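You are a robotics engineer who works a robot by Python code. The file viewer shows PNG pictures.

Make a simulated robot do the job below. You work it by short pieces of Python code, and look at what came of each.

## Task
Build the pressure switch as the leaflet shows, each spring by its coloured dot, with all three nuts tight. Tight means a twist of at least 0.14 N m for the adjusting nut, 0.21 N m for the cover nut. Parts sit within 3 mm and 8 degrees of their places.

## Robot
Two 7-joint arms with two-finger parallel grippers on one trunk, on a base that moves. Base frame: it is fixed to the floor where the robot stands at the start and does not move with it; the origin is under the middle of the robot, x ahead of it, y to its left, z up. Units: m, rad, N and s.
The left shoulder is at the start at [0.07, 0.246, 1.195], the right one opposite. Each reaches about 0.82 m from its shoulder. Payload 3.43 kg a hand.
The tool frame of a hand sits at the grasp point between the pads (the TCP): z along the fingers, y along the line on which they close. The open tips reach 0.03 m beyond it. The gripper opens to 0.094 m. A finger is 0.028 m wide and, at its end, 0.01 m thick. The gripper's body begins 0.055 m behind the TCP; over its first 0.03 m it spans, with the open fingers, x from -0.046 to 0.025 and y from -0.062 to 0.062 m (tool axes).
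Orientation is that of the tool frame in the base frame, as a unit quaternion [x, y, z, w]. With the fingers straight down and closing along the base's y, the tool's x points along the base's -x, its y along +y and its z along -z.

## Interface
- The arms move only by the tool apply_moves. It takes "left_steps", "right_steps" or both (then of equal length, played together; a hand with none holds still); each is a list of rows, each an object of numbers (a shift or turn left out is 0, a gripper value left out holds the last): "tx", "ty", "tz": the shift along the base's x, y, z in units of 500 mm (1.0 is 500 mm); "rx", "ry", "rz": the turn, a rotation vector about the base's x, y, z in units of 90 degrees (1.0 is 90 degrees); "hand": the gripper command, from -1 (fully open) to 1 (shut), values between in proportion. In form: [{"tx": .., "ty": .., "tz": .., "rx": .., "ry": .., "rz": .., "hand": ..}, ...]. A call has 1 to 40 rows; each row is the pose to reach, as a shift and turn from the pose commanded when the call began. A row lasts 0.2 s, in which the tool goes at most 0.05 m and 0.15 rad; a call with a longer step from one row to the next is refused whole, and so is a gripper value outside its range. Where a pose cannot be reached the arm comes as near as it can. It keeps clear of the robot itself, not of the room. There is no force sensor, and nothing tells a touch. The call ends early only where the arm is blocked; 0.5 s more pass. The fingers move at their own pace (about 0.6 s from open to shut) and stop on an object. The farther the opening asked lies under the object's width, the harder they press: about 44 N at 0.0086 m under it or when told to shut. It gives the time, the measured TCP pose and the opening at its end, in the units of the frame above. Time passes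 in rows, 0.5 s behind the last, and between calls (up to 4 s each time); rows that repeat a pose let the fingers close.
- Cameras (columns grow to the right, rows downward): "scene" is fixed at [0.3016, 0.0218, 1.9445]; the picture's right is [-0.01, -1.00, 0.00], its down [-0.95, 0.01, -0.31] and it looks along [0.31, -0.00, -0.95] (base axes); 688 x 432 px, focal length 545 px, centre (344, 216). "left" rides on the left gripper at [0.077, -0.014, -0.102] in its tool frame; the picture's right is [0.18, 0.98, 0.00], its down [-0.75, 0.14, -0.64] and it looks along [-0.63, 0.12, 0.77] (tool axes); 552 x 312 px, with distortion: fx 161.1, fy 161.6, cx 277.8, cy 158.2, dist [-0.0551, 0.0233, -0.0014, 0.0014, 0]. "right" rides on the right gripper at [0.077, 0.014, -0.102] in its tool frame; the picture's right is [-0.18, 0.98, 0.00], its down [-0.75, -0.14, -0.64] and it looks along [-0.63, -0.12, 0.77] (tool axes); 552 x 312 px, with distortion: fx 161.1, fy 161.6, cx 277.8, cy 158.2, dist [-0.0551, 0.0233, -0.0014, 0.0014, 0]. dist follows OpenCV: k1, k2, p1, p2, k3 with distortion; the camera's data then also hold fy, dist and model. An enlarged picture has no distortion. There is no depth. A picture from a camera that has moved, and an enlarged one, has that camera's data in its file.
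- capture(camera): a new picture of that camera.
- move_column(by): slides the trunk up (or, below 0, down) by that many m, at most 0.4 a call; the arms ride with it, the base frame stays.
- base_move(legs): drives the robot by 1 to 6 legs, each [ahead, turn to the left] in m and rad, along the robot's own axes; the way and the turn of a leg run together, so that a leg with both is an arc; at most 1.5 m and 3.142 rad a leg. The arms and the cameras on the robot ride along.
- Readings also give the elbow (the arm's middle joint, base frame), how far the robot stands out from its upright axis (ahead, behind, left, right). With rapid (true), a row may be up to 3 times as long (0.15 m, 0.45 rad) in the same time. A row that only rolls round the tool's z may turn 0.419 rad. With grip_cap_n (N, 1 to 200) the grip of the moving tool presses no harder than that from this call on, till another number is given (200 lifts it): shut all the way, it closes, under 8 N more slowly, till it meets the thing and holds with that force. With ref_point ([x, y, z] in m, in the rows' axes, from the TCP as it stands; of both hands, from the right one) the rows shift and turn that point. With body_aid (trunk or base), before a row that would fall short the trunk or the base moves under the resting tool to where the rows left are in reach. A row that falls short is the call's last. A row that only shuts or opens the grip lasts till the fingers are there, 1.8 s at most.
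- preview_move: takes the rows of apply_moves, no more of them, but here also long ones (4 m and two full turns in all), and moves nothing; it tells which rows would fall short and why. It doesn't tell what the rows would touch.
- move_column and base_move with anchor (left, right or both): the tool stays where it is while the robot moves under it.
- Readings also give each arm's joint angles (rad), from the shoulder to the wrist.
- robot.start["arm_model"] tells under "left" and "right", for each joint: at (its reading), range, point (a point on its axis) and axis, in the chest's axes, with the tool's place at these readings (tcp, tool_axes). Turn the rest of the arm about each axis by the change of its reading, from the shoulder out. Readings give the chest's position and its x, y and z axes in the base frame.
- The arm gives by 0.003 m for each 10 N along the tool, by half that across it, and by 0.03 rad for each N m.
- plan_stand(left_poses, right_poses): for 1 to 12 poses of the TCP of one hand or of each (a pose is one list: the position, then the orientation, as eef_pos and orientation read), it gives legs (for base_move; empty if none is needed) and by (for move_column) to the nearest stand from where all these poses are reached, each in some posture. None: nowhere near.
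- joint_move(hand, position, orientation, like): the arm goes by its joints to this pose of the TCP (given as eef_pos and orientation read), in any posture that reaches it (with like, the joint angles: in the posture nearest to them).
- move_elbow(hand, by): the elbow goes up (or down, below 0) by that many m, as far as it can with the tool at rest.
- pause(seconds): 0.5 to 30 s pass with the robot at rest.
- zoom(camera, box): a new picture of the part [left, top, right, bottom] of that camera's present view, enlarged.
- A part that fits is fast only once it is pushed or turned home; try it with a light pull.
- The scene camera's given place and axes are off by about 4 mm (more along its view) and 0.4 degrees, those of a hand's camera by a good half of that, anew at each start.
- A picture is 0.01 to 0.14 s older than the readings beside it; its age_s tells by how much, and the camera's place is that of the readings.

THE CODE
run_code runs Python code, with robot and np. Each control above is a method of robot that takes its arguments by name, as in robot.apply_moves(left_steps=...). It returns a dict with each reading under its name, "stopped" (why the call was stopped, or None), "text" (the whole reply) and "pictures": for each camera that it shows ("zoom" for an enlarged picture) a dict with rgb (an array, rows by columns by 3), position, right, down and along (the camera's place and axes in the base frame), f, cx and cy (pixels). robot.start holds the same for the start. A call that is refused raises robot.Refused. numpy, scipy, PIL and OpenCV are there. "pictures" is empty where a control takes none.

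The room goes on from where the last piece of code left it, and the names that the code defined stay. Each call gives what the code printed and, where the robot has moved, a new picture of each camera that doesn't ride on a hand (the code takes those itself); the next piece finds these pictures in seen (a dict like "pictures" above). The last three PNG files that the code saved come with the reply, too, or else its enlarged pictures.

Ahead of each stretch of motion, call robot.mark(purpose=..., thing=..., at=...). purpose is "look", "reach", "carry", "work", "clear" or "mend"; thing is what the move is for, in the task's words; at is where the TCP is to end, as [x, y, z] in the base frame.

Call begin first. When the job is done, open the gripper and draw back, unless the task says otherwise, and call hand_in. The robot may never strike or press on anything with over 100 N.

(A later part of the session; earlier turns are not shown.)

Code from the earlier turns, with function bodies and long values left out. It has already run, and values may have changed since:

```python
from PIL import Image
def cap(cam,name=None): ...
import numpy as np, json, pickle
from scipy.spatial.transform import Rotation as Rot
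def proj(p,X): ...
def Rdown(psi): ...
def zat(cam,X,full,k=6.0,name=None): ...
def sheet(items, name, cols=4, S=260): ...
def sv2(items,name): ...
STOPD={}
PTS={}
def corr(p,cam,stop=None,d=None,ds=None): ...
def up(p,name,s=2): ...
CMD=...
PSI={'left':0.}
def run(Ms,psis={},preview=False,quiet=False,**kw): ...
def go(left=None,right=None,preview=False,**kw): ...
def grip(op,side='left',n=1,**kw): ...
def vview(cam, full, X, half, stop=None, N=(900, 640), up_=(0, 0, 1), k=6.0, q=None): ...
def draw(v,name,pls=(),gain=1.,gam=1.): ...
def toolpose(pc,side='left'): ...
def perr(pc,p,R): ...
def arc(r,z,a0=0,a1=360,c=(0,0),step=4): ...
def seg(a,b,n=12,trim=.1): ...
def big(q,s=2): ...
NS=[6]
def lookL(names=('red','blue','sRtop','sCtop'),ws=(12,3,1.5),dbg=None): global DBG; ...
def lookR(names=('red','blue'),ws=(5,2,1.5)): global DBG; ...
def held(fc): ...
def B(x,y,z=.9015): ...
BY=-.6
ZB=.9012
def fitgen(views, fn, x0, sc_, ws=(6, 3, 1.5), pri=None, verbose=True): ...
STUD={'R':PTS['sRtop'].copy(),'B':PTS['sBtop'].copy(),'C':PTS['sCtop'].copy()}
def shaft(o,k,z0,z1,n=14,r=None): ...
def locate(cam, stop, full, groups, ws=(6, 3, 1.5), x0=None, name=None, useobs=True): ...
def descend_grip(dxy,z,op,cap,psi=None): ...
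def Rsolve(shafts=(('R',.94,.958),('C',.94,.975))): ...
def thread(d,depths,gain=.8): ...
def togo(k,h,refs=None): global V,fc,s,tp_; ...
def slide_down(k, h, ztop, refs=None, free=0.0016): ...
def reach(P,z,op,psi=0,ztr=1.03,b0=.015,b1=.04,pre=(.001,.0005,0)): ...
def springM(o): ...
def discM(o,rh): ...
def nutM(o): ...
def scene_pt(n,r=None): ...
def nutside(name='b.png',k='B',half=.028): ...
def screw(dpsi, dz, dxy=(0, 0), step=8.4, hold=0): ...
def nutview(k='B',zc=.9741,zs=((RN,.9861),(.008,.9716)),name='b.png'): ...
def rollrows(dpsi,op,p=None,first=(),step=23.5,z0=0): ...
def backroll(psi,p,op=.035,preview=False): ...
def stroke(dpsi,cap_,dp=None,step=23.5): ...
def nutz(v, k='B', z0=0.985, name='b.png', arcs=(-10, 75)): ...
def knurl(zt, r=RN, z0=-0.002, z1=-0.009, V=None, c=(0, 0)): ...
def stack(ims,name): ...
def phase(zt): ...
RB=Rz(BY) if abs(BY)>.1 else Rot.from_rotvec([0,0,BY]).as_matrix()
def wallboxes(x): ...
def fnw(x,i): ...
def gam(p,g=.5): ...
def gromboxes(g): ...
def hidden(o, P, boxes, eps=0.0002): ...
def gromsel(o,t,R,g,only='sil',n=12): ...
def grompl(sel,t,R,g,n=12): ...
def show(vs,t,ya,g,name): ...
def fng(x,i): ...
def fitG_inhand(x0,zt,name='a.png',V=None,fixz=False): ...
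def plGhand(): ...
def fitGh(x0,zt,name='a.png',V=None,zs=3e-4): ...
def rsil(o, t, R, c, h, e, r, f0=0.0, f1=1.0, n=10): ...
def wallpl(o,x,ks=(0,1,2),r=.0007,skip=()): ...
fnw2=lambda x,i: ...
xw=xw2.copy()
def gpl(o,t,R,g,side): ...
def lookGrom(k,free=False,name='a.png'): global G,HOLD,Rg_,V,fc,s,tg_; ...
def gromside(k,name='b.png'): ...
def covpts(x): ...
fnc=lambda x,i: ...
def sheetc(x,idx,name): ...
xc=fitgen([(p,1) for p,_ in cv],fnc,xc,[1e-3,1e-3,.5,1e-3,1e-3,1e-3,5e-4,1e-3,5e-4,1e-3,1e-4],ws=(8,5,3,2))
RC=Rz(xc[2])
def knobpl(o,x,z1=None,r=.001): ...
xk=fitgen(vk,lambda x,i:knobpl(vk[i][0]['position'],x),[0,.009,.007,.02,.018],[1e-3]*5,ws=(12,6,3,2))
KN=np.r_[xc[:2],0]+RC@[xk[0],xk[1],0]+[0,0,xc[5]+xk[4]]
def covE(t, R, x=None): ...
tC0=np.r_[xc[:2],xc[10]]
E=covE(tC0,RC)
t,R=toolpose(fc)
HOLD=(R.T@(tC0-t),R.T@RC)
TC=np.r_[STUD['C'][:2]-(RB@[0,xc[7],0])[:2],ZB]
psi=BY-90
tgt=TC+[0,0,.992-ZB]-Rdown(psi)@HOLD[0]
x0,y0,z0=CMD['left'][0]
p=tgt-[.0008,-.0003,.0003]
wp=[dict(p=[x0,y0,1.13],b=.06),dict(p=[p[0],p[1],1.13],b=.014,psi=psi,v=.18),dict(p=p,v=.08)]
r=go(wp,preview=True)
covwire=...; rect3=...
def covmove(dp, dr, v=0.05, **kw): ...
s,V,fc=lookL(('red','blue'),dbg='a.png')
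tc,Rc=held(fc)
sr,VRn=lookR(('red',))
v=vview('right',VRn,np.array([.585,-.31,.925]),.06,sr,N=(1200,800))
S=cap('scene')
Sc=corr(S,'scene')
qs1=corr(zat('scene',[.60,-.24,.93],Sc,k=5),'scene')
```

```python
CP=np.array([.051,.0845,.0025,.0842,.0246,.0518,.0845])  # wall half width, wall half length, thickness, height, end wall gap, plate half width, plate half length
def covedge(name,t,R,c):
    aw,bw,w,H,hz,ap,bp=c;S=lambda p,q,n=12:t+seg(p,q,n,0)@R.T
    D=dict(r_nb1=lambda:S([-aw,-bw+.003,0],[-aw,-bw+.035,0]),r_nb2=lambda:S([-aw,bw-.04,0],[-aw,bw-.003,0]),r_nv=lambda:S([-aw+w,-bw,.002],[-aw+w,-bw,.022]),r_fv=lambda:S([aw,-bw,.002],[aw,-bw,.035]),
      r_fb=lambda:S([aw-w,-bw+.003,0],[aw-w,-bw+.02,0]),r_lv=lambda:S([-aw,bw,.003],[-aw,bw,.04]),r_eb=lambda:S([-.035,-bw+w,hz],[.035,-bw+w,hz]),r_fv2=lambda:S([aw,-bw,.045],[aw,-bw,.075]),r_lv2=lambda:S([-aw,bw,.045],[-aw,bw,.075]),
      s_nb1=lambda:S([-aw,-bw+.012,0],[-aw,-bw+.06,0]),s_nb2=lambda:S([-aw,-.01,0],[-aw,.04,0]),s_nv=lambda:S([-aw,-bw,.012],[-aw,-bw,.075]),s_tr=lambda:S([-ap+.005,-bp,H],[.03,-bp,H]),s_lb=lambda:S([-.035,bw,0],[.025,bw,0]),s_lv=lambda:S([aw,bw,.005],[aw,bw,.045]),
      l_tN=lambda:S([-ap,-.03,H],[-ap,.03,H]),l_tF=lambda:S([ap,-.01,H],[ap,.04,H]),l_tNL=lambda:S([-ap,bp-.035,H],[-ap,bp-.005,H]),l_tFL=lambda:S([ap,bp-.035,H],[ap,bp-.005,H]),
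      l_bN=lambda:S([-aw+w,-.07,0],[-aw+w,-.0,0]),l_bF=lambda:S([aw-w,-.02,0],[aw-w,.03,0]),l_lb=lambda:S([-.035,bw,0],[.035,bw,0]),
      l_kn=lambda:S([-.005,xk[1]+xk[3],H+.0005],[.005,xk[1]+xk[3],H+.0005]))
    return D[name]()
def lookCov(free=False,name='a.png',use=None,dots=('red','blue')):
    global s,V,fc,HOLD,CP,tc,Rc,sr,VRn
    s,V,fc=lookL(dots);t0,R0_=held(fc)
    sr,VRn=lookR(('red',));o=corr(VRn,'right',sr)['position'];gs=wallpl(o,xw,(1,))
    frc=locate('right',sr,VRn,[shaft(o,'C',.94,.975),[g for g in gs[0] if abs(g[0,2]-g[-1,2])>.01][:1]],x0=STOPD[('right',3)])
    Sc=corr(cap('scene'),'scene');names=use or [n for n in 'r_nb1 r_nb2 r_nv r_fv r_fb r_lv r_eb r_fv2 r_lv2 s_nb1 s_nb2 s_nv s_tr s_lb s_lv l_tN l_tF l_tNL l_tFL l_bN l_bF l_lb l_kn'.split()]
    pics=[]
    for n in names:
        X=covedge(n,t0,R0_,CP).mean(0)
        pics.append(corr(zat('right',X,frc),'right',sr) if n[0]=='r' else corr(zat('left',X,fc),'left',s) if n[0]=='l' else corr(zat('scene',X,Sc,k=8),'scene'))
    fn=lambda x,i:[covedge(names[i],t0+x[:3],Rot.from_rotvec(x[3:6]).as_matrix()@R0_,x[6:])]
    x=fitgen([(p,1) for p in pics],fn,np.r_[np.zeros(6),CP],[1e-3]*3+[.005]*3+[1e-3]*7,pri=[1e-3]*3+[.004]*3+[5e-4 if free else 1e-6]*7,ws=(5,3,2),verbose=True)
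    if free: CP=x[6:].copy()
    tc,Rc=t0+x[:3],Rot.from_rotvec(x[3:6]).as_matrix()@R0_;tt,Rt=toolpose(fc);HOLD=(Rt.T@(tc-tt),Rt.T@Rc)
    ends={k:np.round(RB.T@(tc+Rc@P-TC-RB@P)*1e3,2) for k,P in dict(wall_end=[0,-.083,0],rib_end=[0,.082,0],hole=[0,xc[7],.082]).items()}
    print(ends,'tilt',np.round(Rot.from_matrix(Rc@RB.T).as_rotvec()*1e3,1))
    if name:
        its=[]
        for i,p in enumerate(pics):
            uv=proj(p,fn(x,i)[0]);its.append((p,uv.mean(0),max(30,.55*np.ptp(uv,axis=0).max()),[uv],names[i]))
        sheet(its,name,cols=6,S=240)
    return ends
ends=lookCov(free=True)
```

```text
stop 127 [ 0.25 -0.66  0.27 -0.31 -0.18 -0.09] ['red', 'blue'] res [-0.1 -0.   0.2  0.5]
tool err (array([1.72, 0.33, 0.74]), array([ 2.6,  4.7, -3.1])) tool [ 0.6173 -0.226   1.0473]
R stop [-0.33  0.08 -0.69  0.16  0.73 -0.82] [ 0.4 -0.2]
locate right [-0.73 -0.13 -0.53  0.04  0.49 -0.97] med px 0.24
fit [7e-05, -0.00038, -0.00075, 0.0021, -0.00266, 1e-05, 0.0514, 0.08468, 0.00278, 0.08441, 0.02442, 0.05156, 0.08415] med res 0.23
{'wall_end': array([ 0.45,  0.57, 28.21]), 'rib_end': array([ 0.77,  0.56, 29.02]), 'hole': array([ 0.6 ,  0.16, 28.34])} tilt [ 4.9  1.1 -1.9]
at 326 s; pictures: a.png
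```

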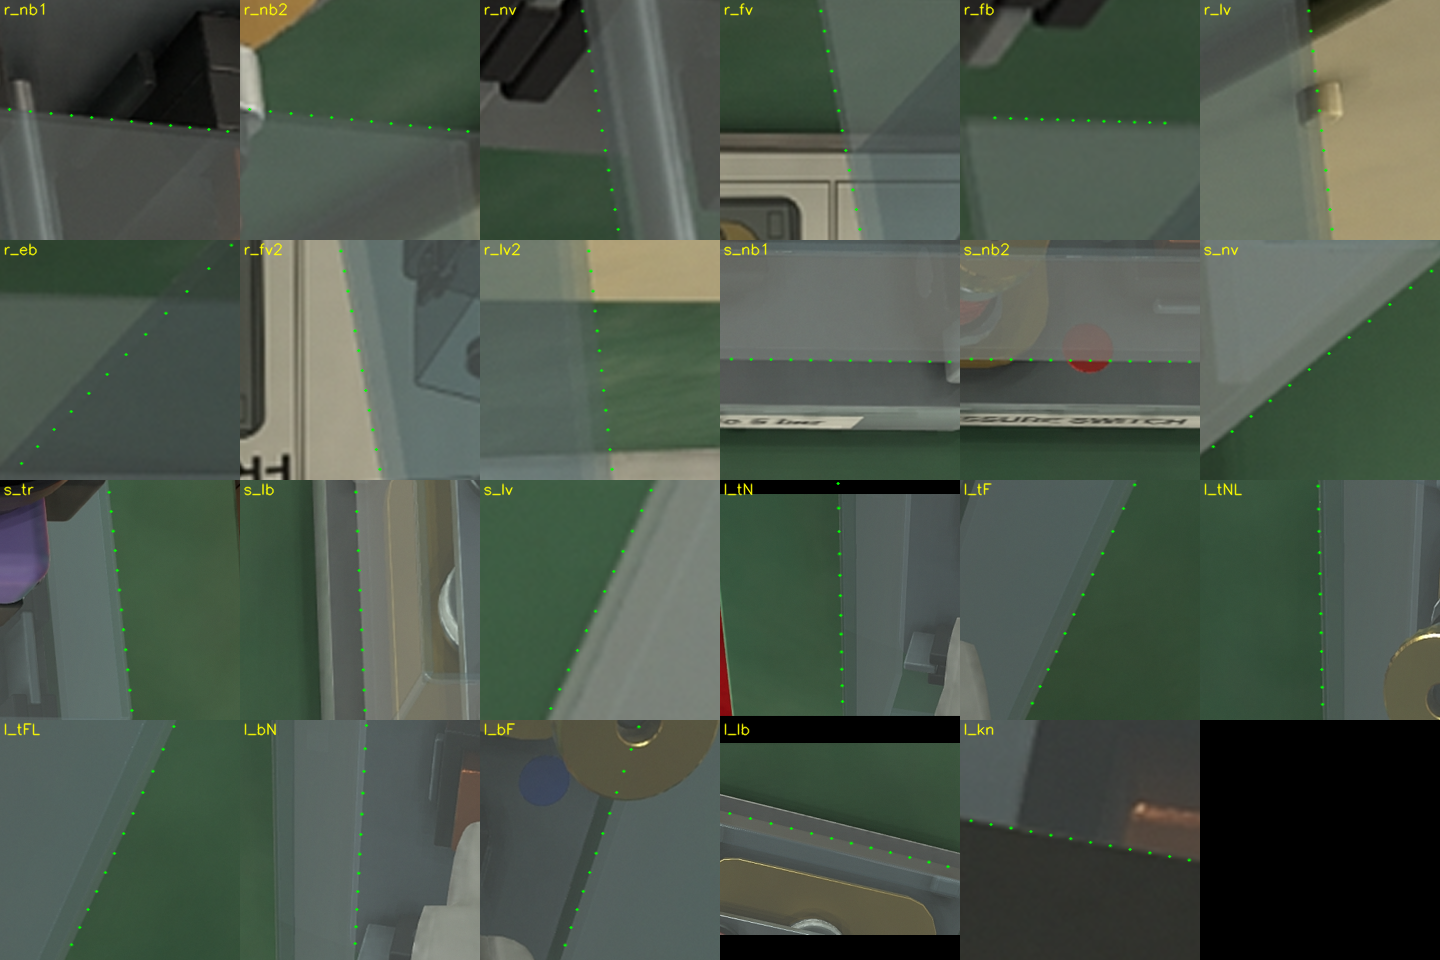

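```python
def covrows(steps,dr=np.zeros(3)):
    p0,R0c=CMD['left'];Rn=Rot.from_rotvec(dr).as_matrix()@R0c
    return run({'left':np.array([np.r_[p0+R0c@HOLD[0]+np.array(dp)-Rn@HOLD[0],dr,0] for dp in steps])})
covrows([(-.0005,-.0003,-k) for k in(.0015,.004,.0065,.009)],np.array([-.003,0,.001]))
ends=lookCov()
```

```text
left 4 rows cmd [ 0.615  -0.2262  1.0375] psi -90.6 err mm [ 1.3  0.  -0.4] mrad [ 4.6  4.4 -5.2] open 0.0156 q [1.393, 0.457, 1.902, 1.541, -0.902, -2.299, 0.824]
["left joints allow a turn about the tool's z of: [4.189, -3.491]"]
stop 128 [-0.48  0.47 -0.42  0.23  0.28  0.05] ['red', 'blue'] res [ 0.3 -0.  -0.6 -0.4]
tool err (array([ 1.3 , -0.34,  0.51]), array([ 5.7,  5.5, -4.8])) tool [ 0.6163 -0.2266  1.038 ]
R stop [-0.33  0.1  -0.66  0.19  0.71 -0.82] [ 0.4 -0.2]
locate right [-0.66 -0.07 -0.53 -0.01  0.44 -0.85] med px 0.21
fit [-1e-05, 9e-05, -8e-05, 0.00098, 0.00021, 0.00024, 0.0514, 0.08468, 0.00278, 0.08441, 0.02442, 0.05156, 0.08415] med res 0.28
{'wall_end': array([-0.63,  0.02, 18.8 ]), 'rib_end': array([-0.23,  0.02, 19.77]), 'hole': array([-0.38, -0.46, 18.96])} tilt [ 5.9  2.1 -2.4]
at 328 s; pictures: scene, a.png
```

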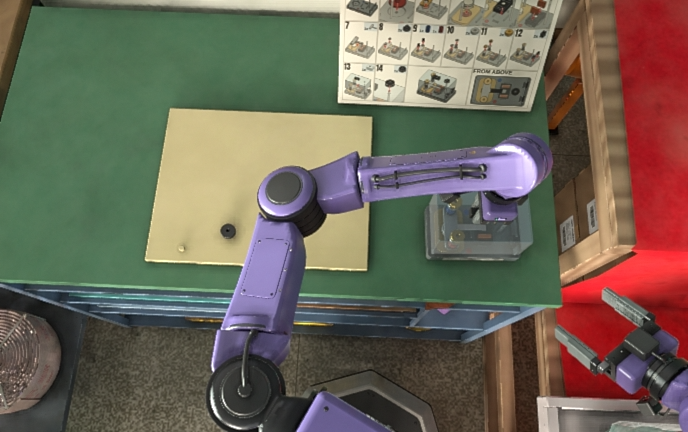

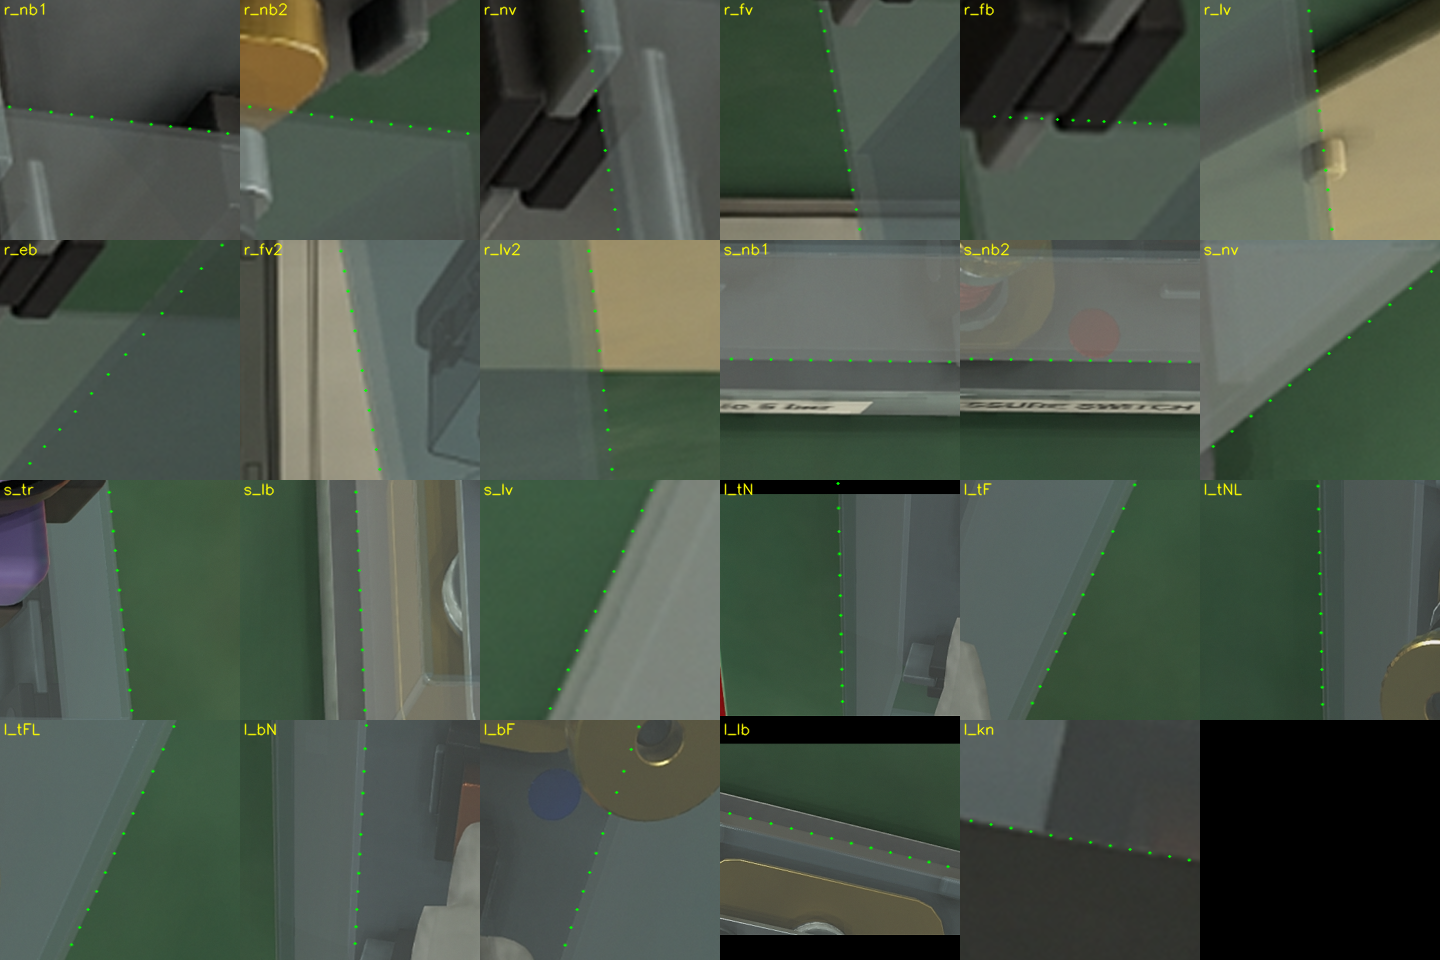

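```python
covrows([(.00035,.0003,-k) for k in(.002,.0045,.007,.0098)],np.array([-.002,0,.001]))
ends=lookCov()
v=vview('right',VRn,STUD['C']-[0,0,.005],.03,sr);draw(v,'b.png',gam=.6)
```

```text
left 4 rows cmd [ 0.6154 -0.2257  1.0277] psi -90.6 err mm [-1.1 -0.8 -1.3] mrad [-0.5 -2.7  0.8] open 0.0156 q [1.367, 0.464, 1.902, 1.559, -0.946, -2.267, 0.813]
["left joints allow a turn about the tool's z of: [4.189, -3.491]"]
stop 129 [ 0.85 -0.47  0.41 -0.21 -0.32  0.04] ['red', 'blue'] res [-0.2  0.2  0.6  0.2]
tool err (array([ 0.14, -0.64, -0.49]), array([ 1.2, -2.1,  1.2])) tool [ 0.6155 -0.2263  1.0272]
R stop [-0.33  0.11 -0.63  0.22  0.69 -0.81] [ 0.4 -0.2]
locate right [-0.61 -0.03 -0.52  0.    0.43 -0.81] med px 0.14
fit [0.0, -0.0, 0.00017, -0.00159, 0.00079, 0.001, 0.0514, 0.08468, 0.00278, 0.08441, 0.02442, 0.05156, 0.08415] med res 0.23
{'wall_end': array([ 0.18, -0.5 ,  8.87]), 'rib_end': array([-0.75, -0.5 ,  8.53]), 'hole': array([-0.36, -0.33,  8.81])} tilt [-2.1 -4.7  5.6]
at 329 s; pictures: scene, a.png, b.png
```

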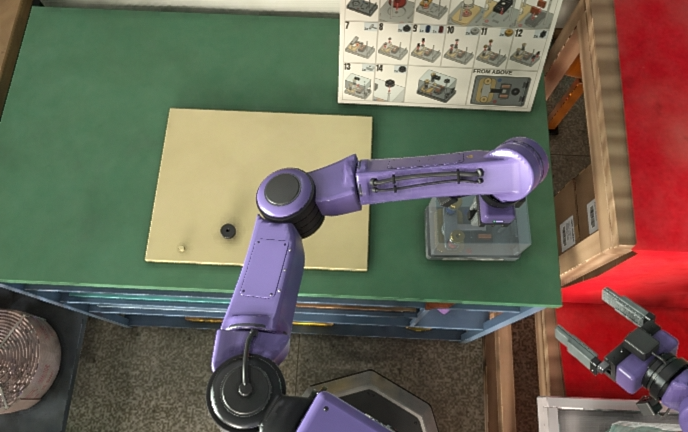

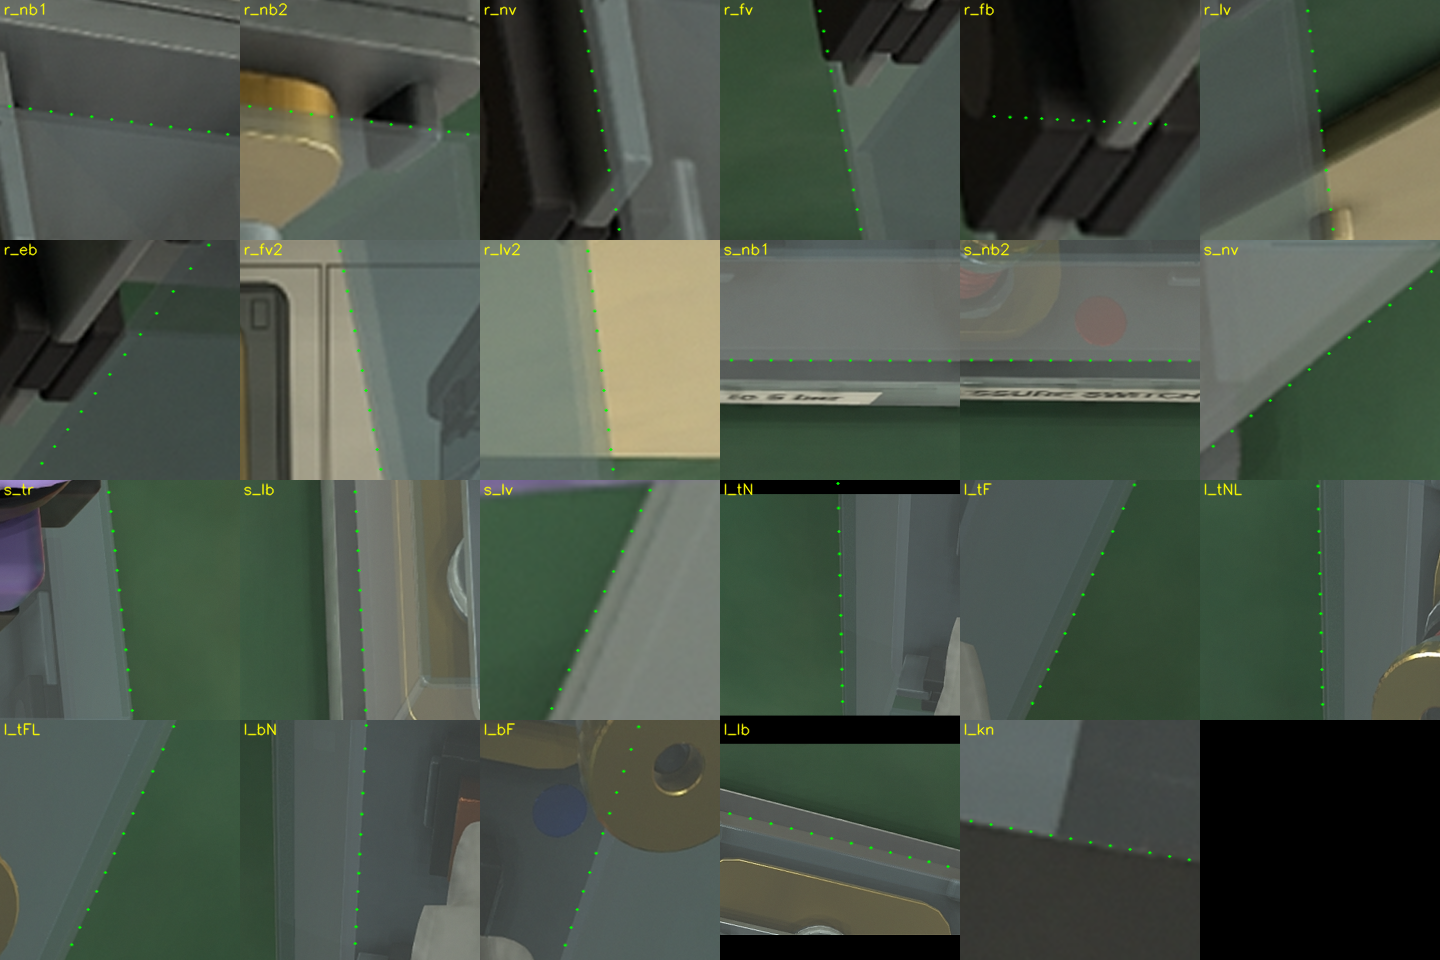

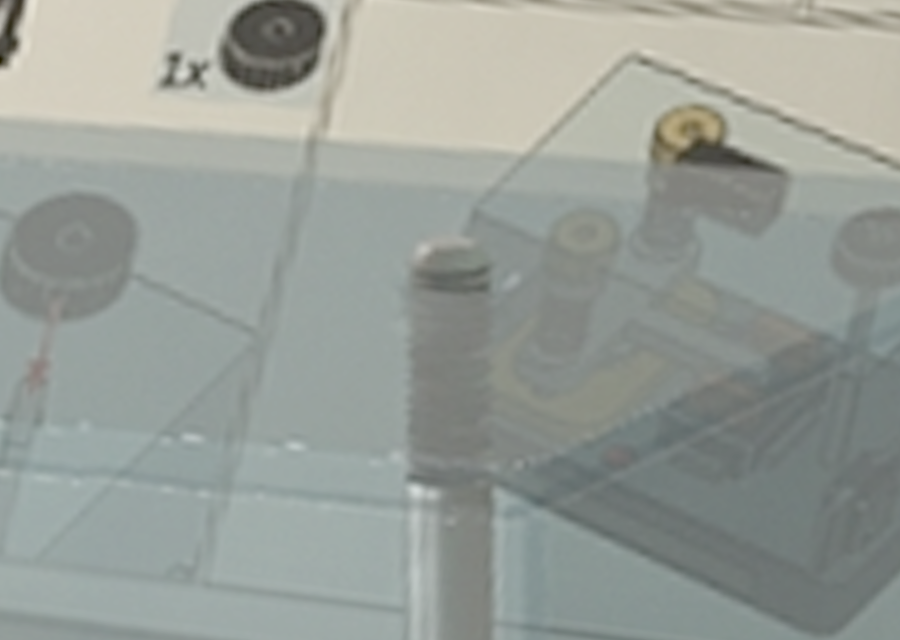

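```python
covrows([(.0003,.0006,-k) for k in(.0005,.0025,.005,.008,.0105)],np.array([.001,.002,-.004]))
ends=lookCov()
v=vview('right',VRn,np.array([.59,-.245,.945]),.125,sr,N=(1400,900));draw(v,'b.png',gam=.6)
```

```text
left 5 rows cmd [ 0.616  -0.2252  1.0172] psi -90.6 err mm [-0.6 -0.5  1.5] mrad [ 2.7 -0.4 -0.8] open 0.0156 q [1.33, 0.461, 1.927, 1.553, -0.97, -2.278, 0.801]
["left joints allow a turn about the tool's z of: [4.014, -3.491]"]
rejected red 6.0 0.56
stop 130 [ 0.73 -1.64  0.4  -0.3  -0.33 -0.09] ['blue'] res [0.3 0.5]
tool err (array([0.59, 0.29, 2.5 ]), array([ 1.8,  0.9, -0.9])) tool [ 0.6165 -0.2249  1.0197]
R stop [-0.32  0.08 -0.66  0.18  0.7  -0.83] [ 0.4 -0.2]
locate right [-0.12  0.23 -0.75 -0.24  0.35 -0.11] med px 0.38
fit [2e-05, -0.00025, -0.00027, 8e-05, -0.00121, -0.00086, 0.0514, 0.08468, 0.00278, 0.08441, 0.02442, 0.05156, 0.08415] med res 0.39
{'wall_end': array([-0.01,  0.86,  0.95]), 'rib_end': array([0.21, 0.86, 0.88]), 'hole': array([-0.04,  0.89,  0.93])} tilt [-0.4 -0.9 -1.3]
at 330 s; pictures: scene, a.png, b.png
```

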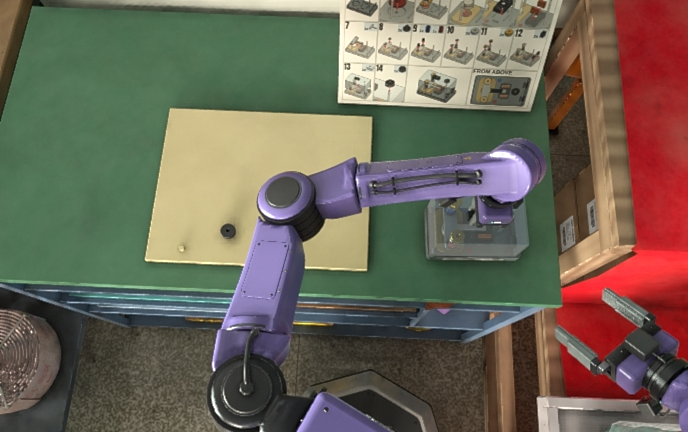

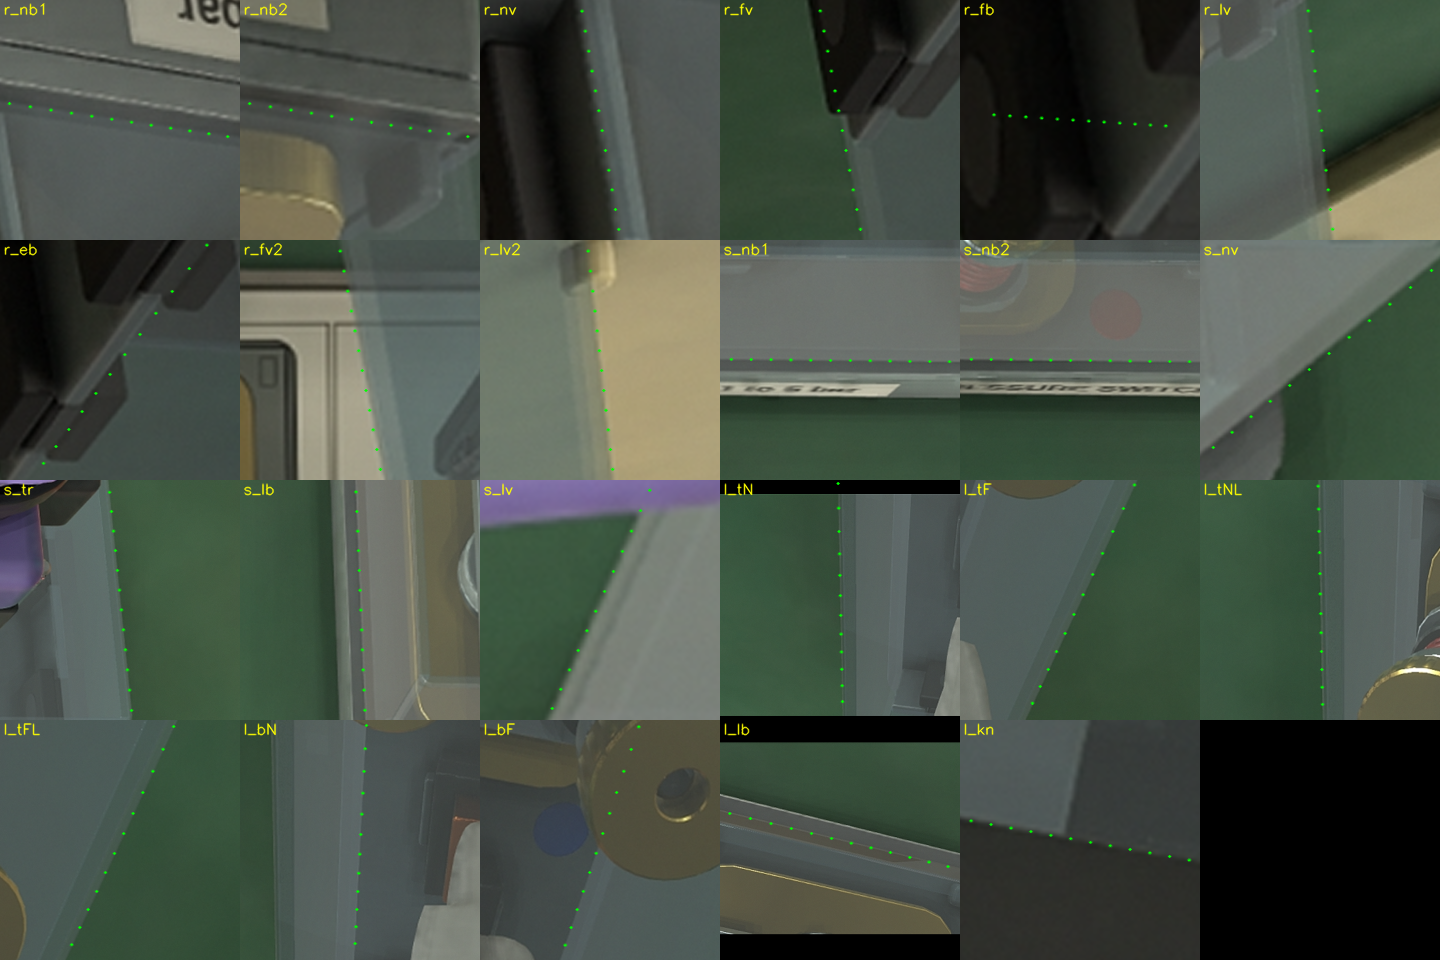

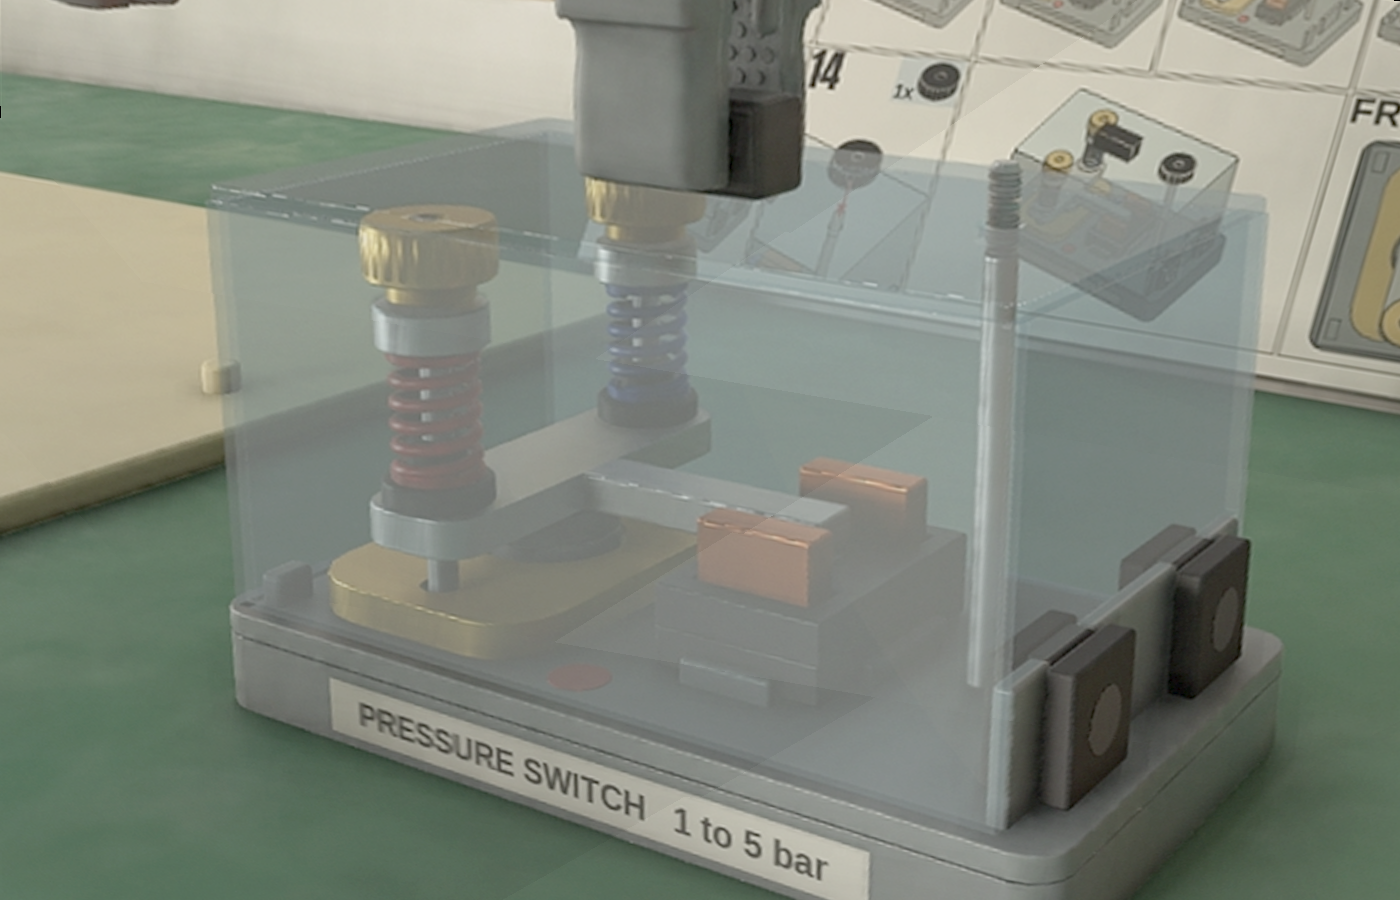

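```python
def closeups(name='a.png'):
    global sr,VRn
    sr,VRn=Rsolve((('C',.94,.975),));ims=[]
    t0=TC
    for X,h in((B(-.05,-.127,.908),.014),(B(-.05,.036,.906),.016),(np.r_[STUD['R'][:2],.982],.022),(B(0,-.128,.925),.018)):
        v=vview('right',VRn,X,h,sr,N=(690,480));aw,bw,w,H,hz,ap,bp=CP
        draw(v,name,[rect3(TC,RB,aw,bw,0,n=60),TC+seg([-aw,-bw,hz],[aw,-bw,hz],40,0)@RB.T],gam=.6);ims.append(dict(rgb=np.array(Image.open(name))))
    sv2(ims,name)
closeups()
```

```text
R stop [-0.32  0.08 -0.67  0.17  0.71 -0.84] [ 0.4 -0.2]
locate right [ 0.04  0.62 -0.95 -0.1   0.42 -1.03] med px 0.52
at 330 s; pictures: a.png
```

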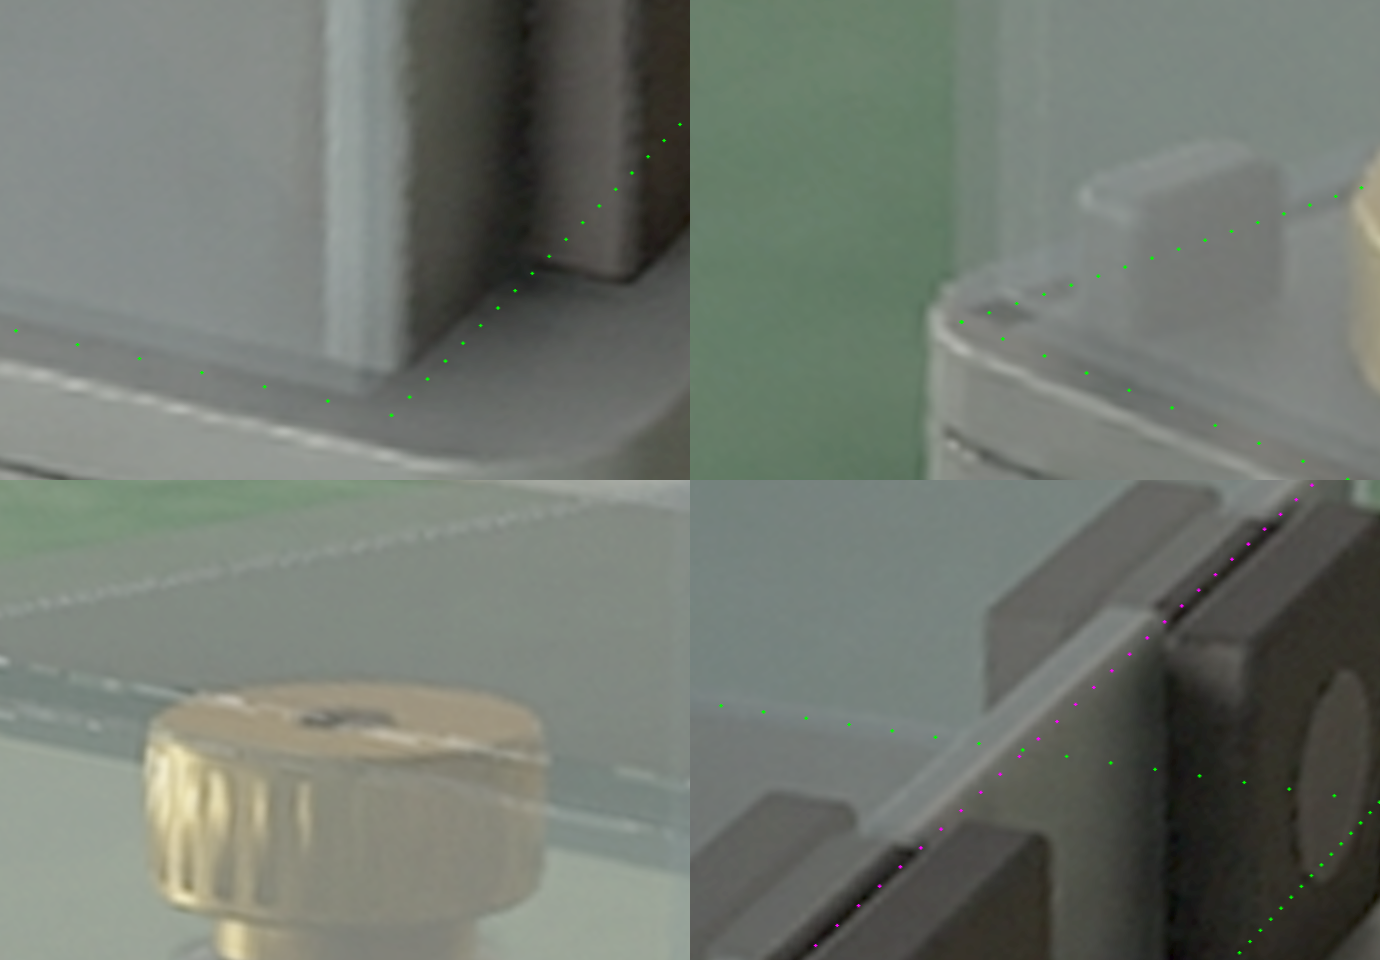

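```python
robot.mark(purpose='work',thing='cover',at=[0.616,-0.226,1.019])
A_before=np.array(Image.open('a.png'))
covrows([(0,-.0005,-k) for k in(.003,.007)])
s,V,fc=lookL(('red','blue'));closeups()
```

```text
left 2 rows cmd [ 0.616  -0.2257  1.0102] psi -90.6 err mm [-0.6  0.   8.5] mrad [ 1.3 -1.8 -0.8] open 0.0156 q [1.33, 0.457, 1.923, 1.546, -0.976, -2.274, 0.796]
["left joints allow a turn about the tool's z of: [4.014, -3.491]"]
rejected red 6.03 0.57
stop 131 [ 0.67 -1.56  0.4  -0.3  -0.31 -0.1 ] ['blue'] res [0.3 0.5]
tool err (array([0.52, 0.87, 9.43]), array([ 1.7, -0.9, -0.7])) tool [ 0.6165 -0.2249  1.0197]
R stop [ 0.23 -0.28 -0.18  0.22  0.01 -1.4 ] [0.1 0. ]
locate right [ 0.44  0.08 -0.32  0.01 -0.15 -1.36] med px 0.43
at 331 s; pictures: scene, a.png
```

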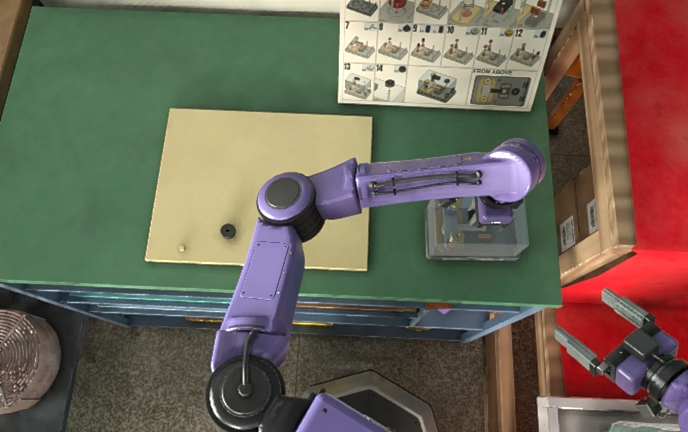

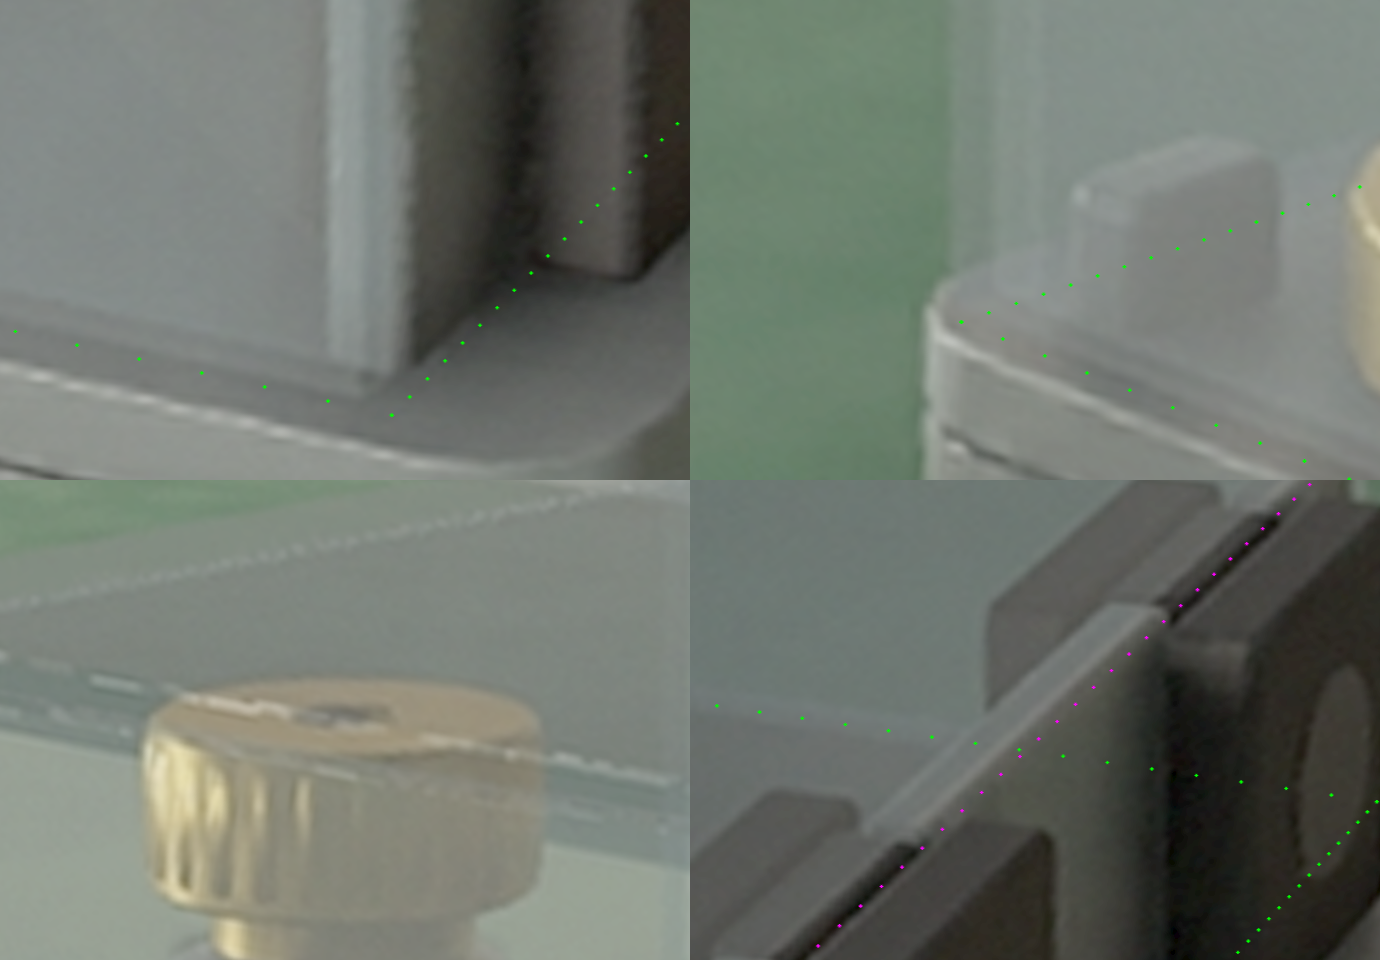

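```python
covrows([(0,.0002,.008)])
robot.mark(purpose='clear',thing='cover',at=[0.616,-0.226,1.05])
grip(.028)
P=PTS['cnut'];print(P)
robot.mark(purpose='reach',thing='cover nut',at=[float(P[0]),float(P[1]),0.9225])
x0,y0,z0=CMD['left'][0];p=np.array([P[0]-.001,P[1]-.0015,.943])
go([dict(p=[x0,y0,1.052],b=.01),dict(p=[p[0],p[1],1.035],b=.06,R=Rdown(18),op=.044),dict(p=p,v=.14,R=Rdown(25))]);PSI['left']=25
print(np.round(CMD['left'][1]-Rdown(25),6))
s,V,fc=lookL(('cnut',),dbg='c.png')
q=corr(zat('left',P,fc),'left',s)
x=fitgen([(q,1)],nutM([q['position']]),[P[0],P[1],P[2],.0145,.8944],[1e-3]*5,pri=[5e-3,5e-3,1e-5,2e-3,2e-3],ws=(10,6,3,1.5))
draw(big(q),'a.png',nutM([q['position']])(x,0),gam=.6)
t,R=toolpose(fc);print('nut - tool',np.round((x[:2]-t[:2])*1e3,2),'tool z',t[2])
S=cap('scene');Sc=corr(S,'scene');qs1=corr(zat('scene',[.615,-.24,.95],Sc,k=4),'scene');draw(big(qs1),'b.png',covwire(TC,RB),gam=.7)
```

```text
left 1 rows cmd [ 0.616  -0.2255  1.0182] psi -90.6 err mm [0.1 0.4 1. ] mrad [-0.1 -0.4 -3.7] open 0.0156 q [1.337, 0.461, 1.918, 1.553, -0.972, -2.269, 0.798]
["left joints allow a turn about the tool's z of: [4.014, -3.491]"]
left 1 rows cmd [ 0.616  -0.2255  1.0182] psi -90.6 err mm [ 1.2  0.1 -1.4] mrad [-0.1 -3.3 -0.9] open 0.0284 q [1.335, 0.461, 1.916, 1.553, -0.977, -2.265, 0.796]
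["left joints allow a turn about the tool's z of: [4.014, -3.491]"]
[0.6161 0.2496 0.9055]
left 19 rows cmd [0.6151 0.2481 0.943 ] psi -90.6 err mm [-2.1  1.5 -2. ] mrad [-0.   0.  -0.7] open 0.0433 q [1.375, 2.059, 1.524, 2.213, -1.154, -1.599, 1.599]
["left joints allow a turn about the tool's z of: [4.712, -1.396]"]
[[-0.  0. -0.]
 [-0.  0.  0.]
 [-0.  0.  0.]]
stop 132 [-0.3  -0.12 -0.19 -0.02  0.04 -0.  ] ['cnut'] res [ 0.  -0.2]
tool err (array([-0.53,  1.38, -2.45]), array([ 0.2, -0.4, -2.1])) tool [0.6146 0.2495 0.9405]
fit [0.61633, 0.24971, 0.90553, 0.01497, 0.89475] med res 0.18
nut - tool [1.73 0.21] tool z 0.9405481920129717
at 337 s; pictures: scene, c.png, a.png, b.png
```

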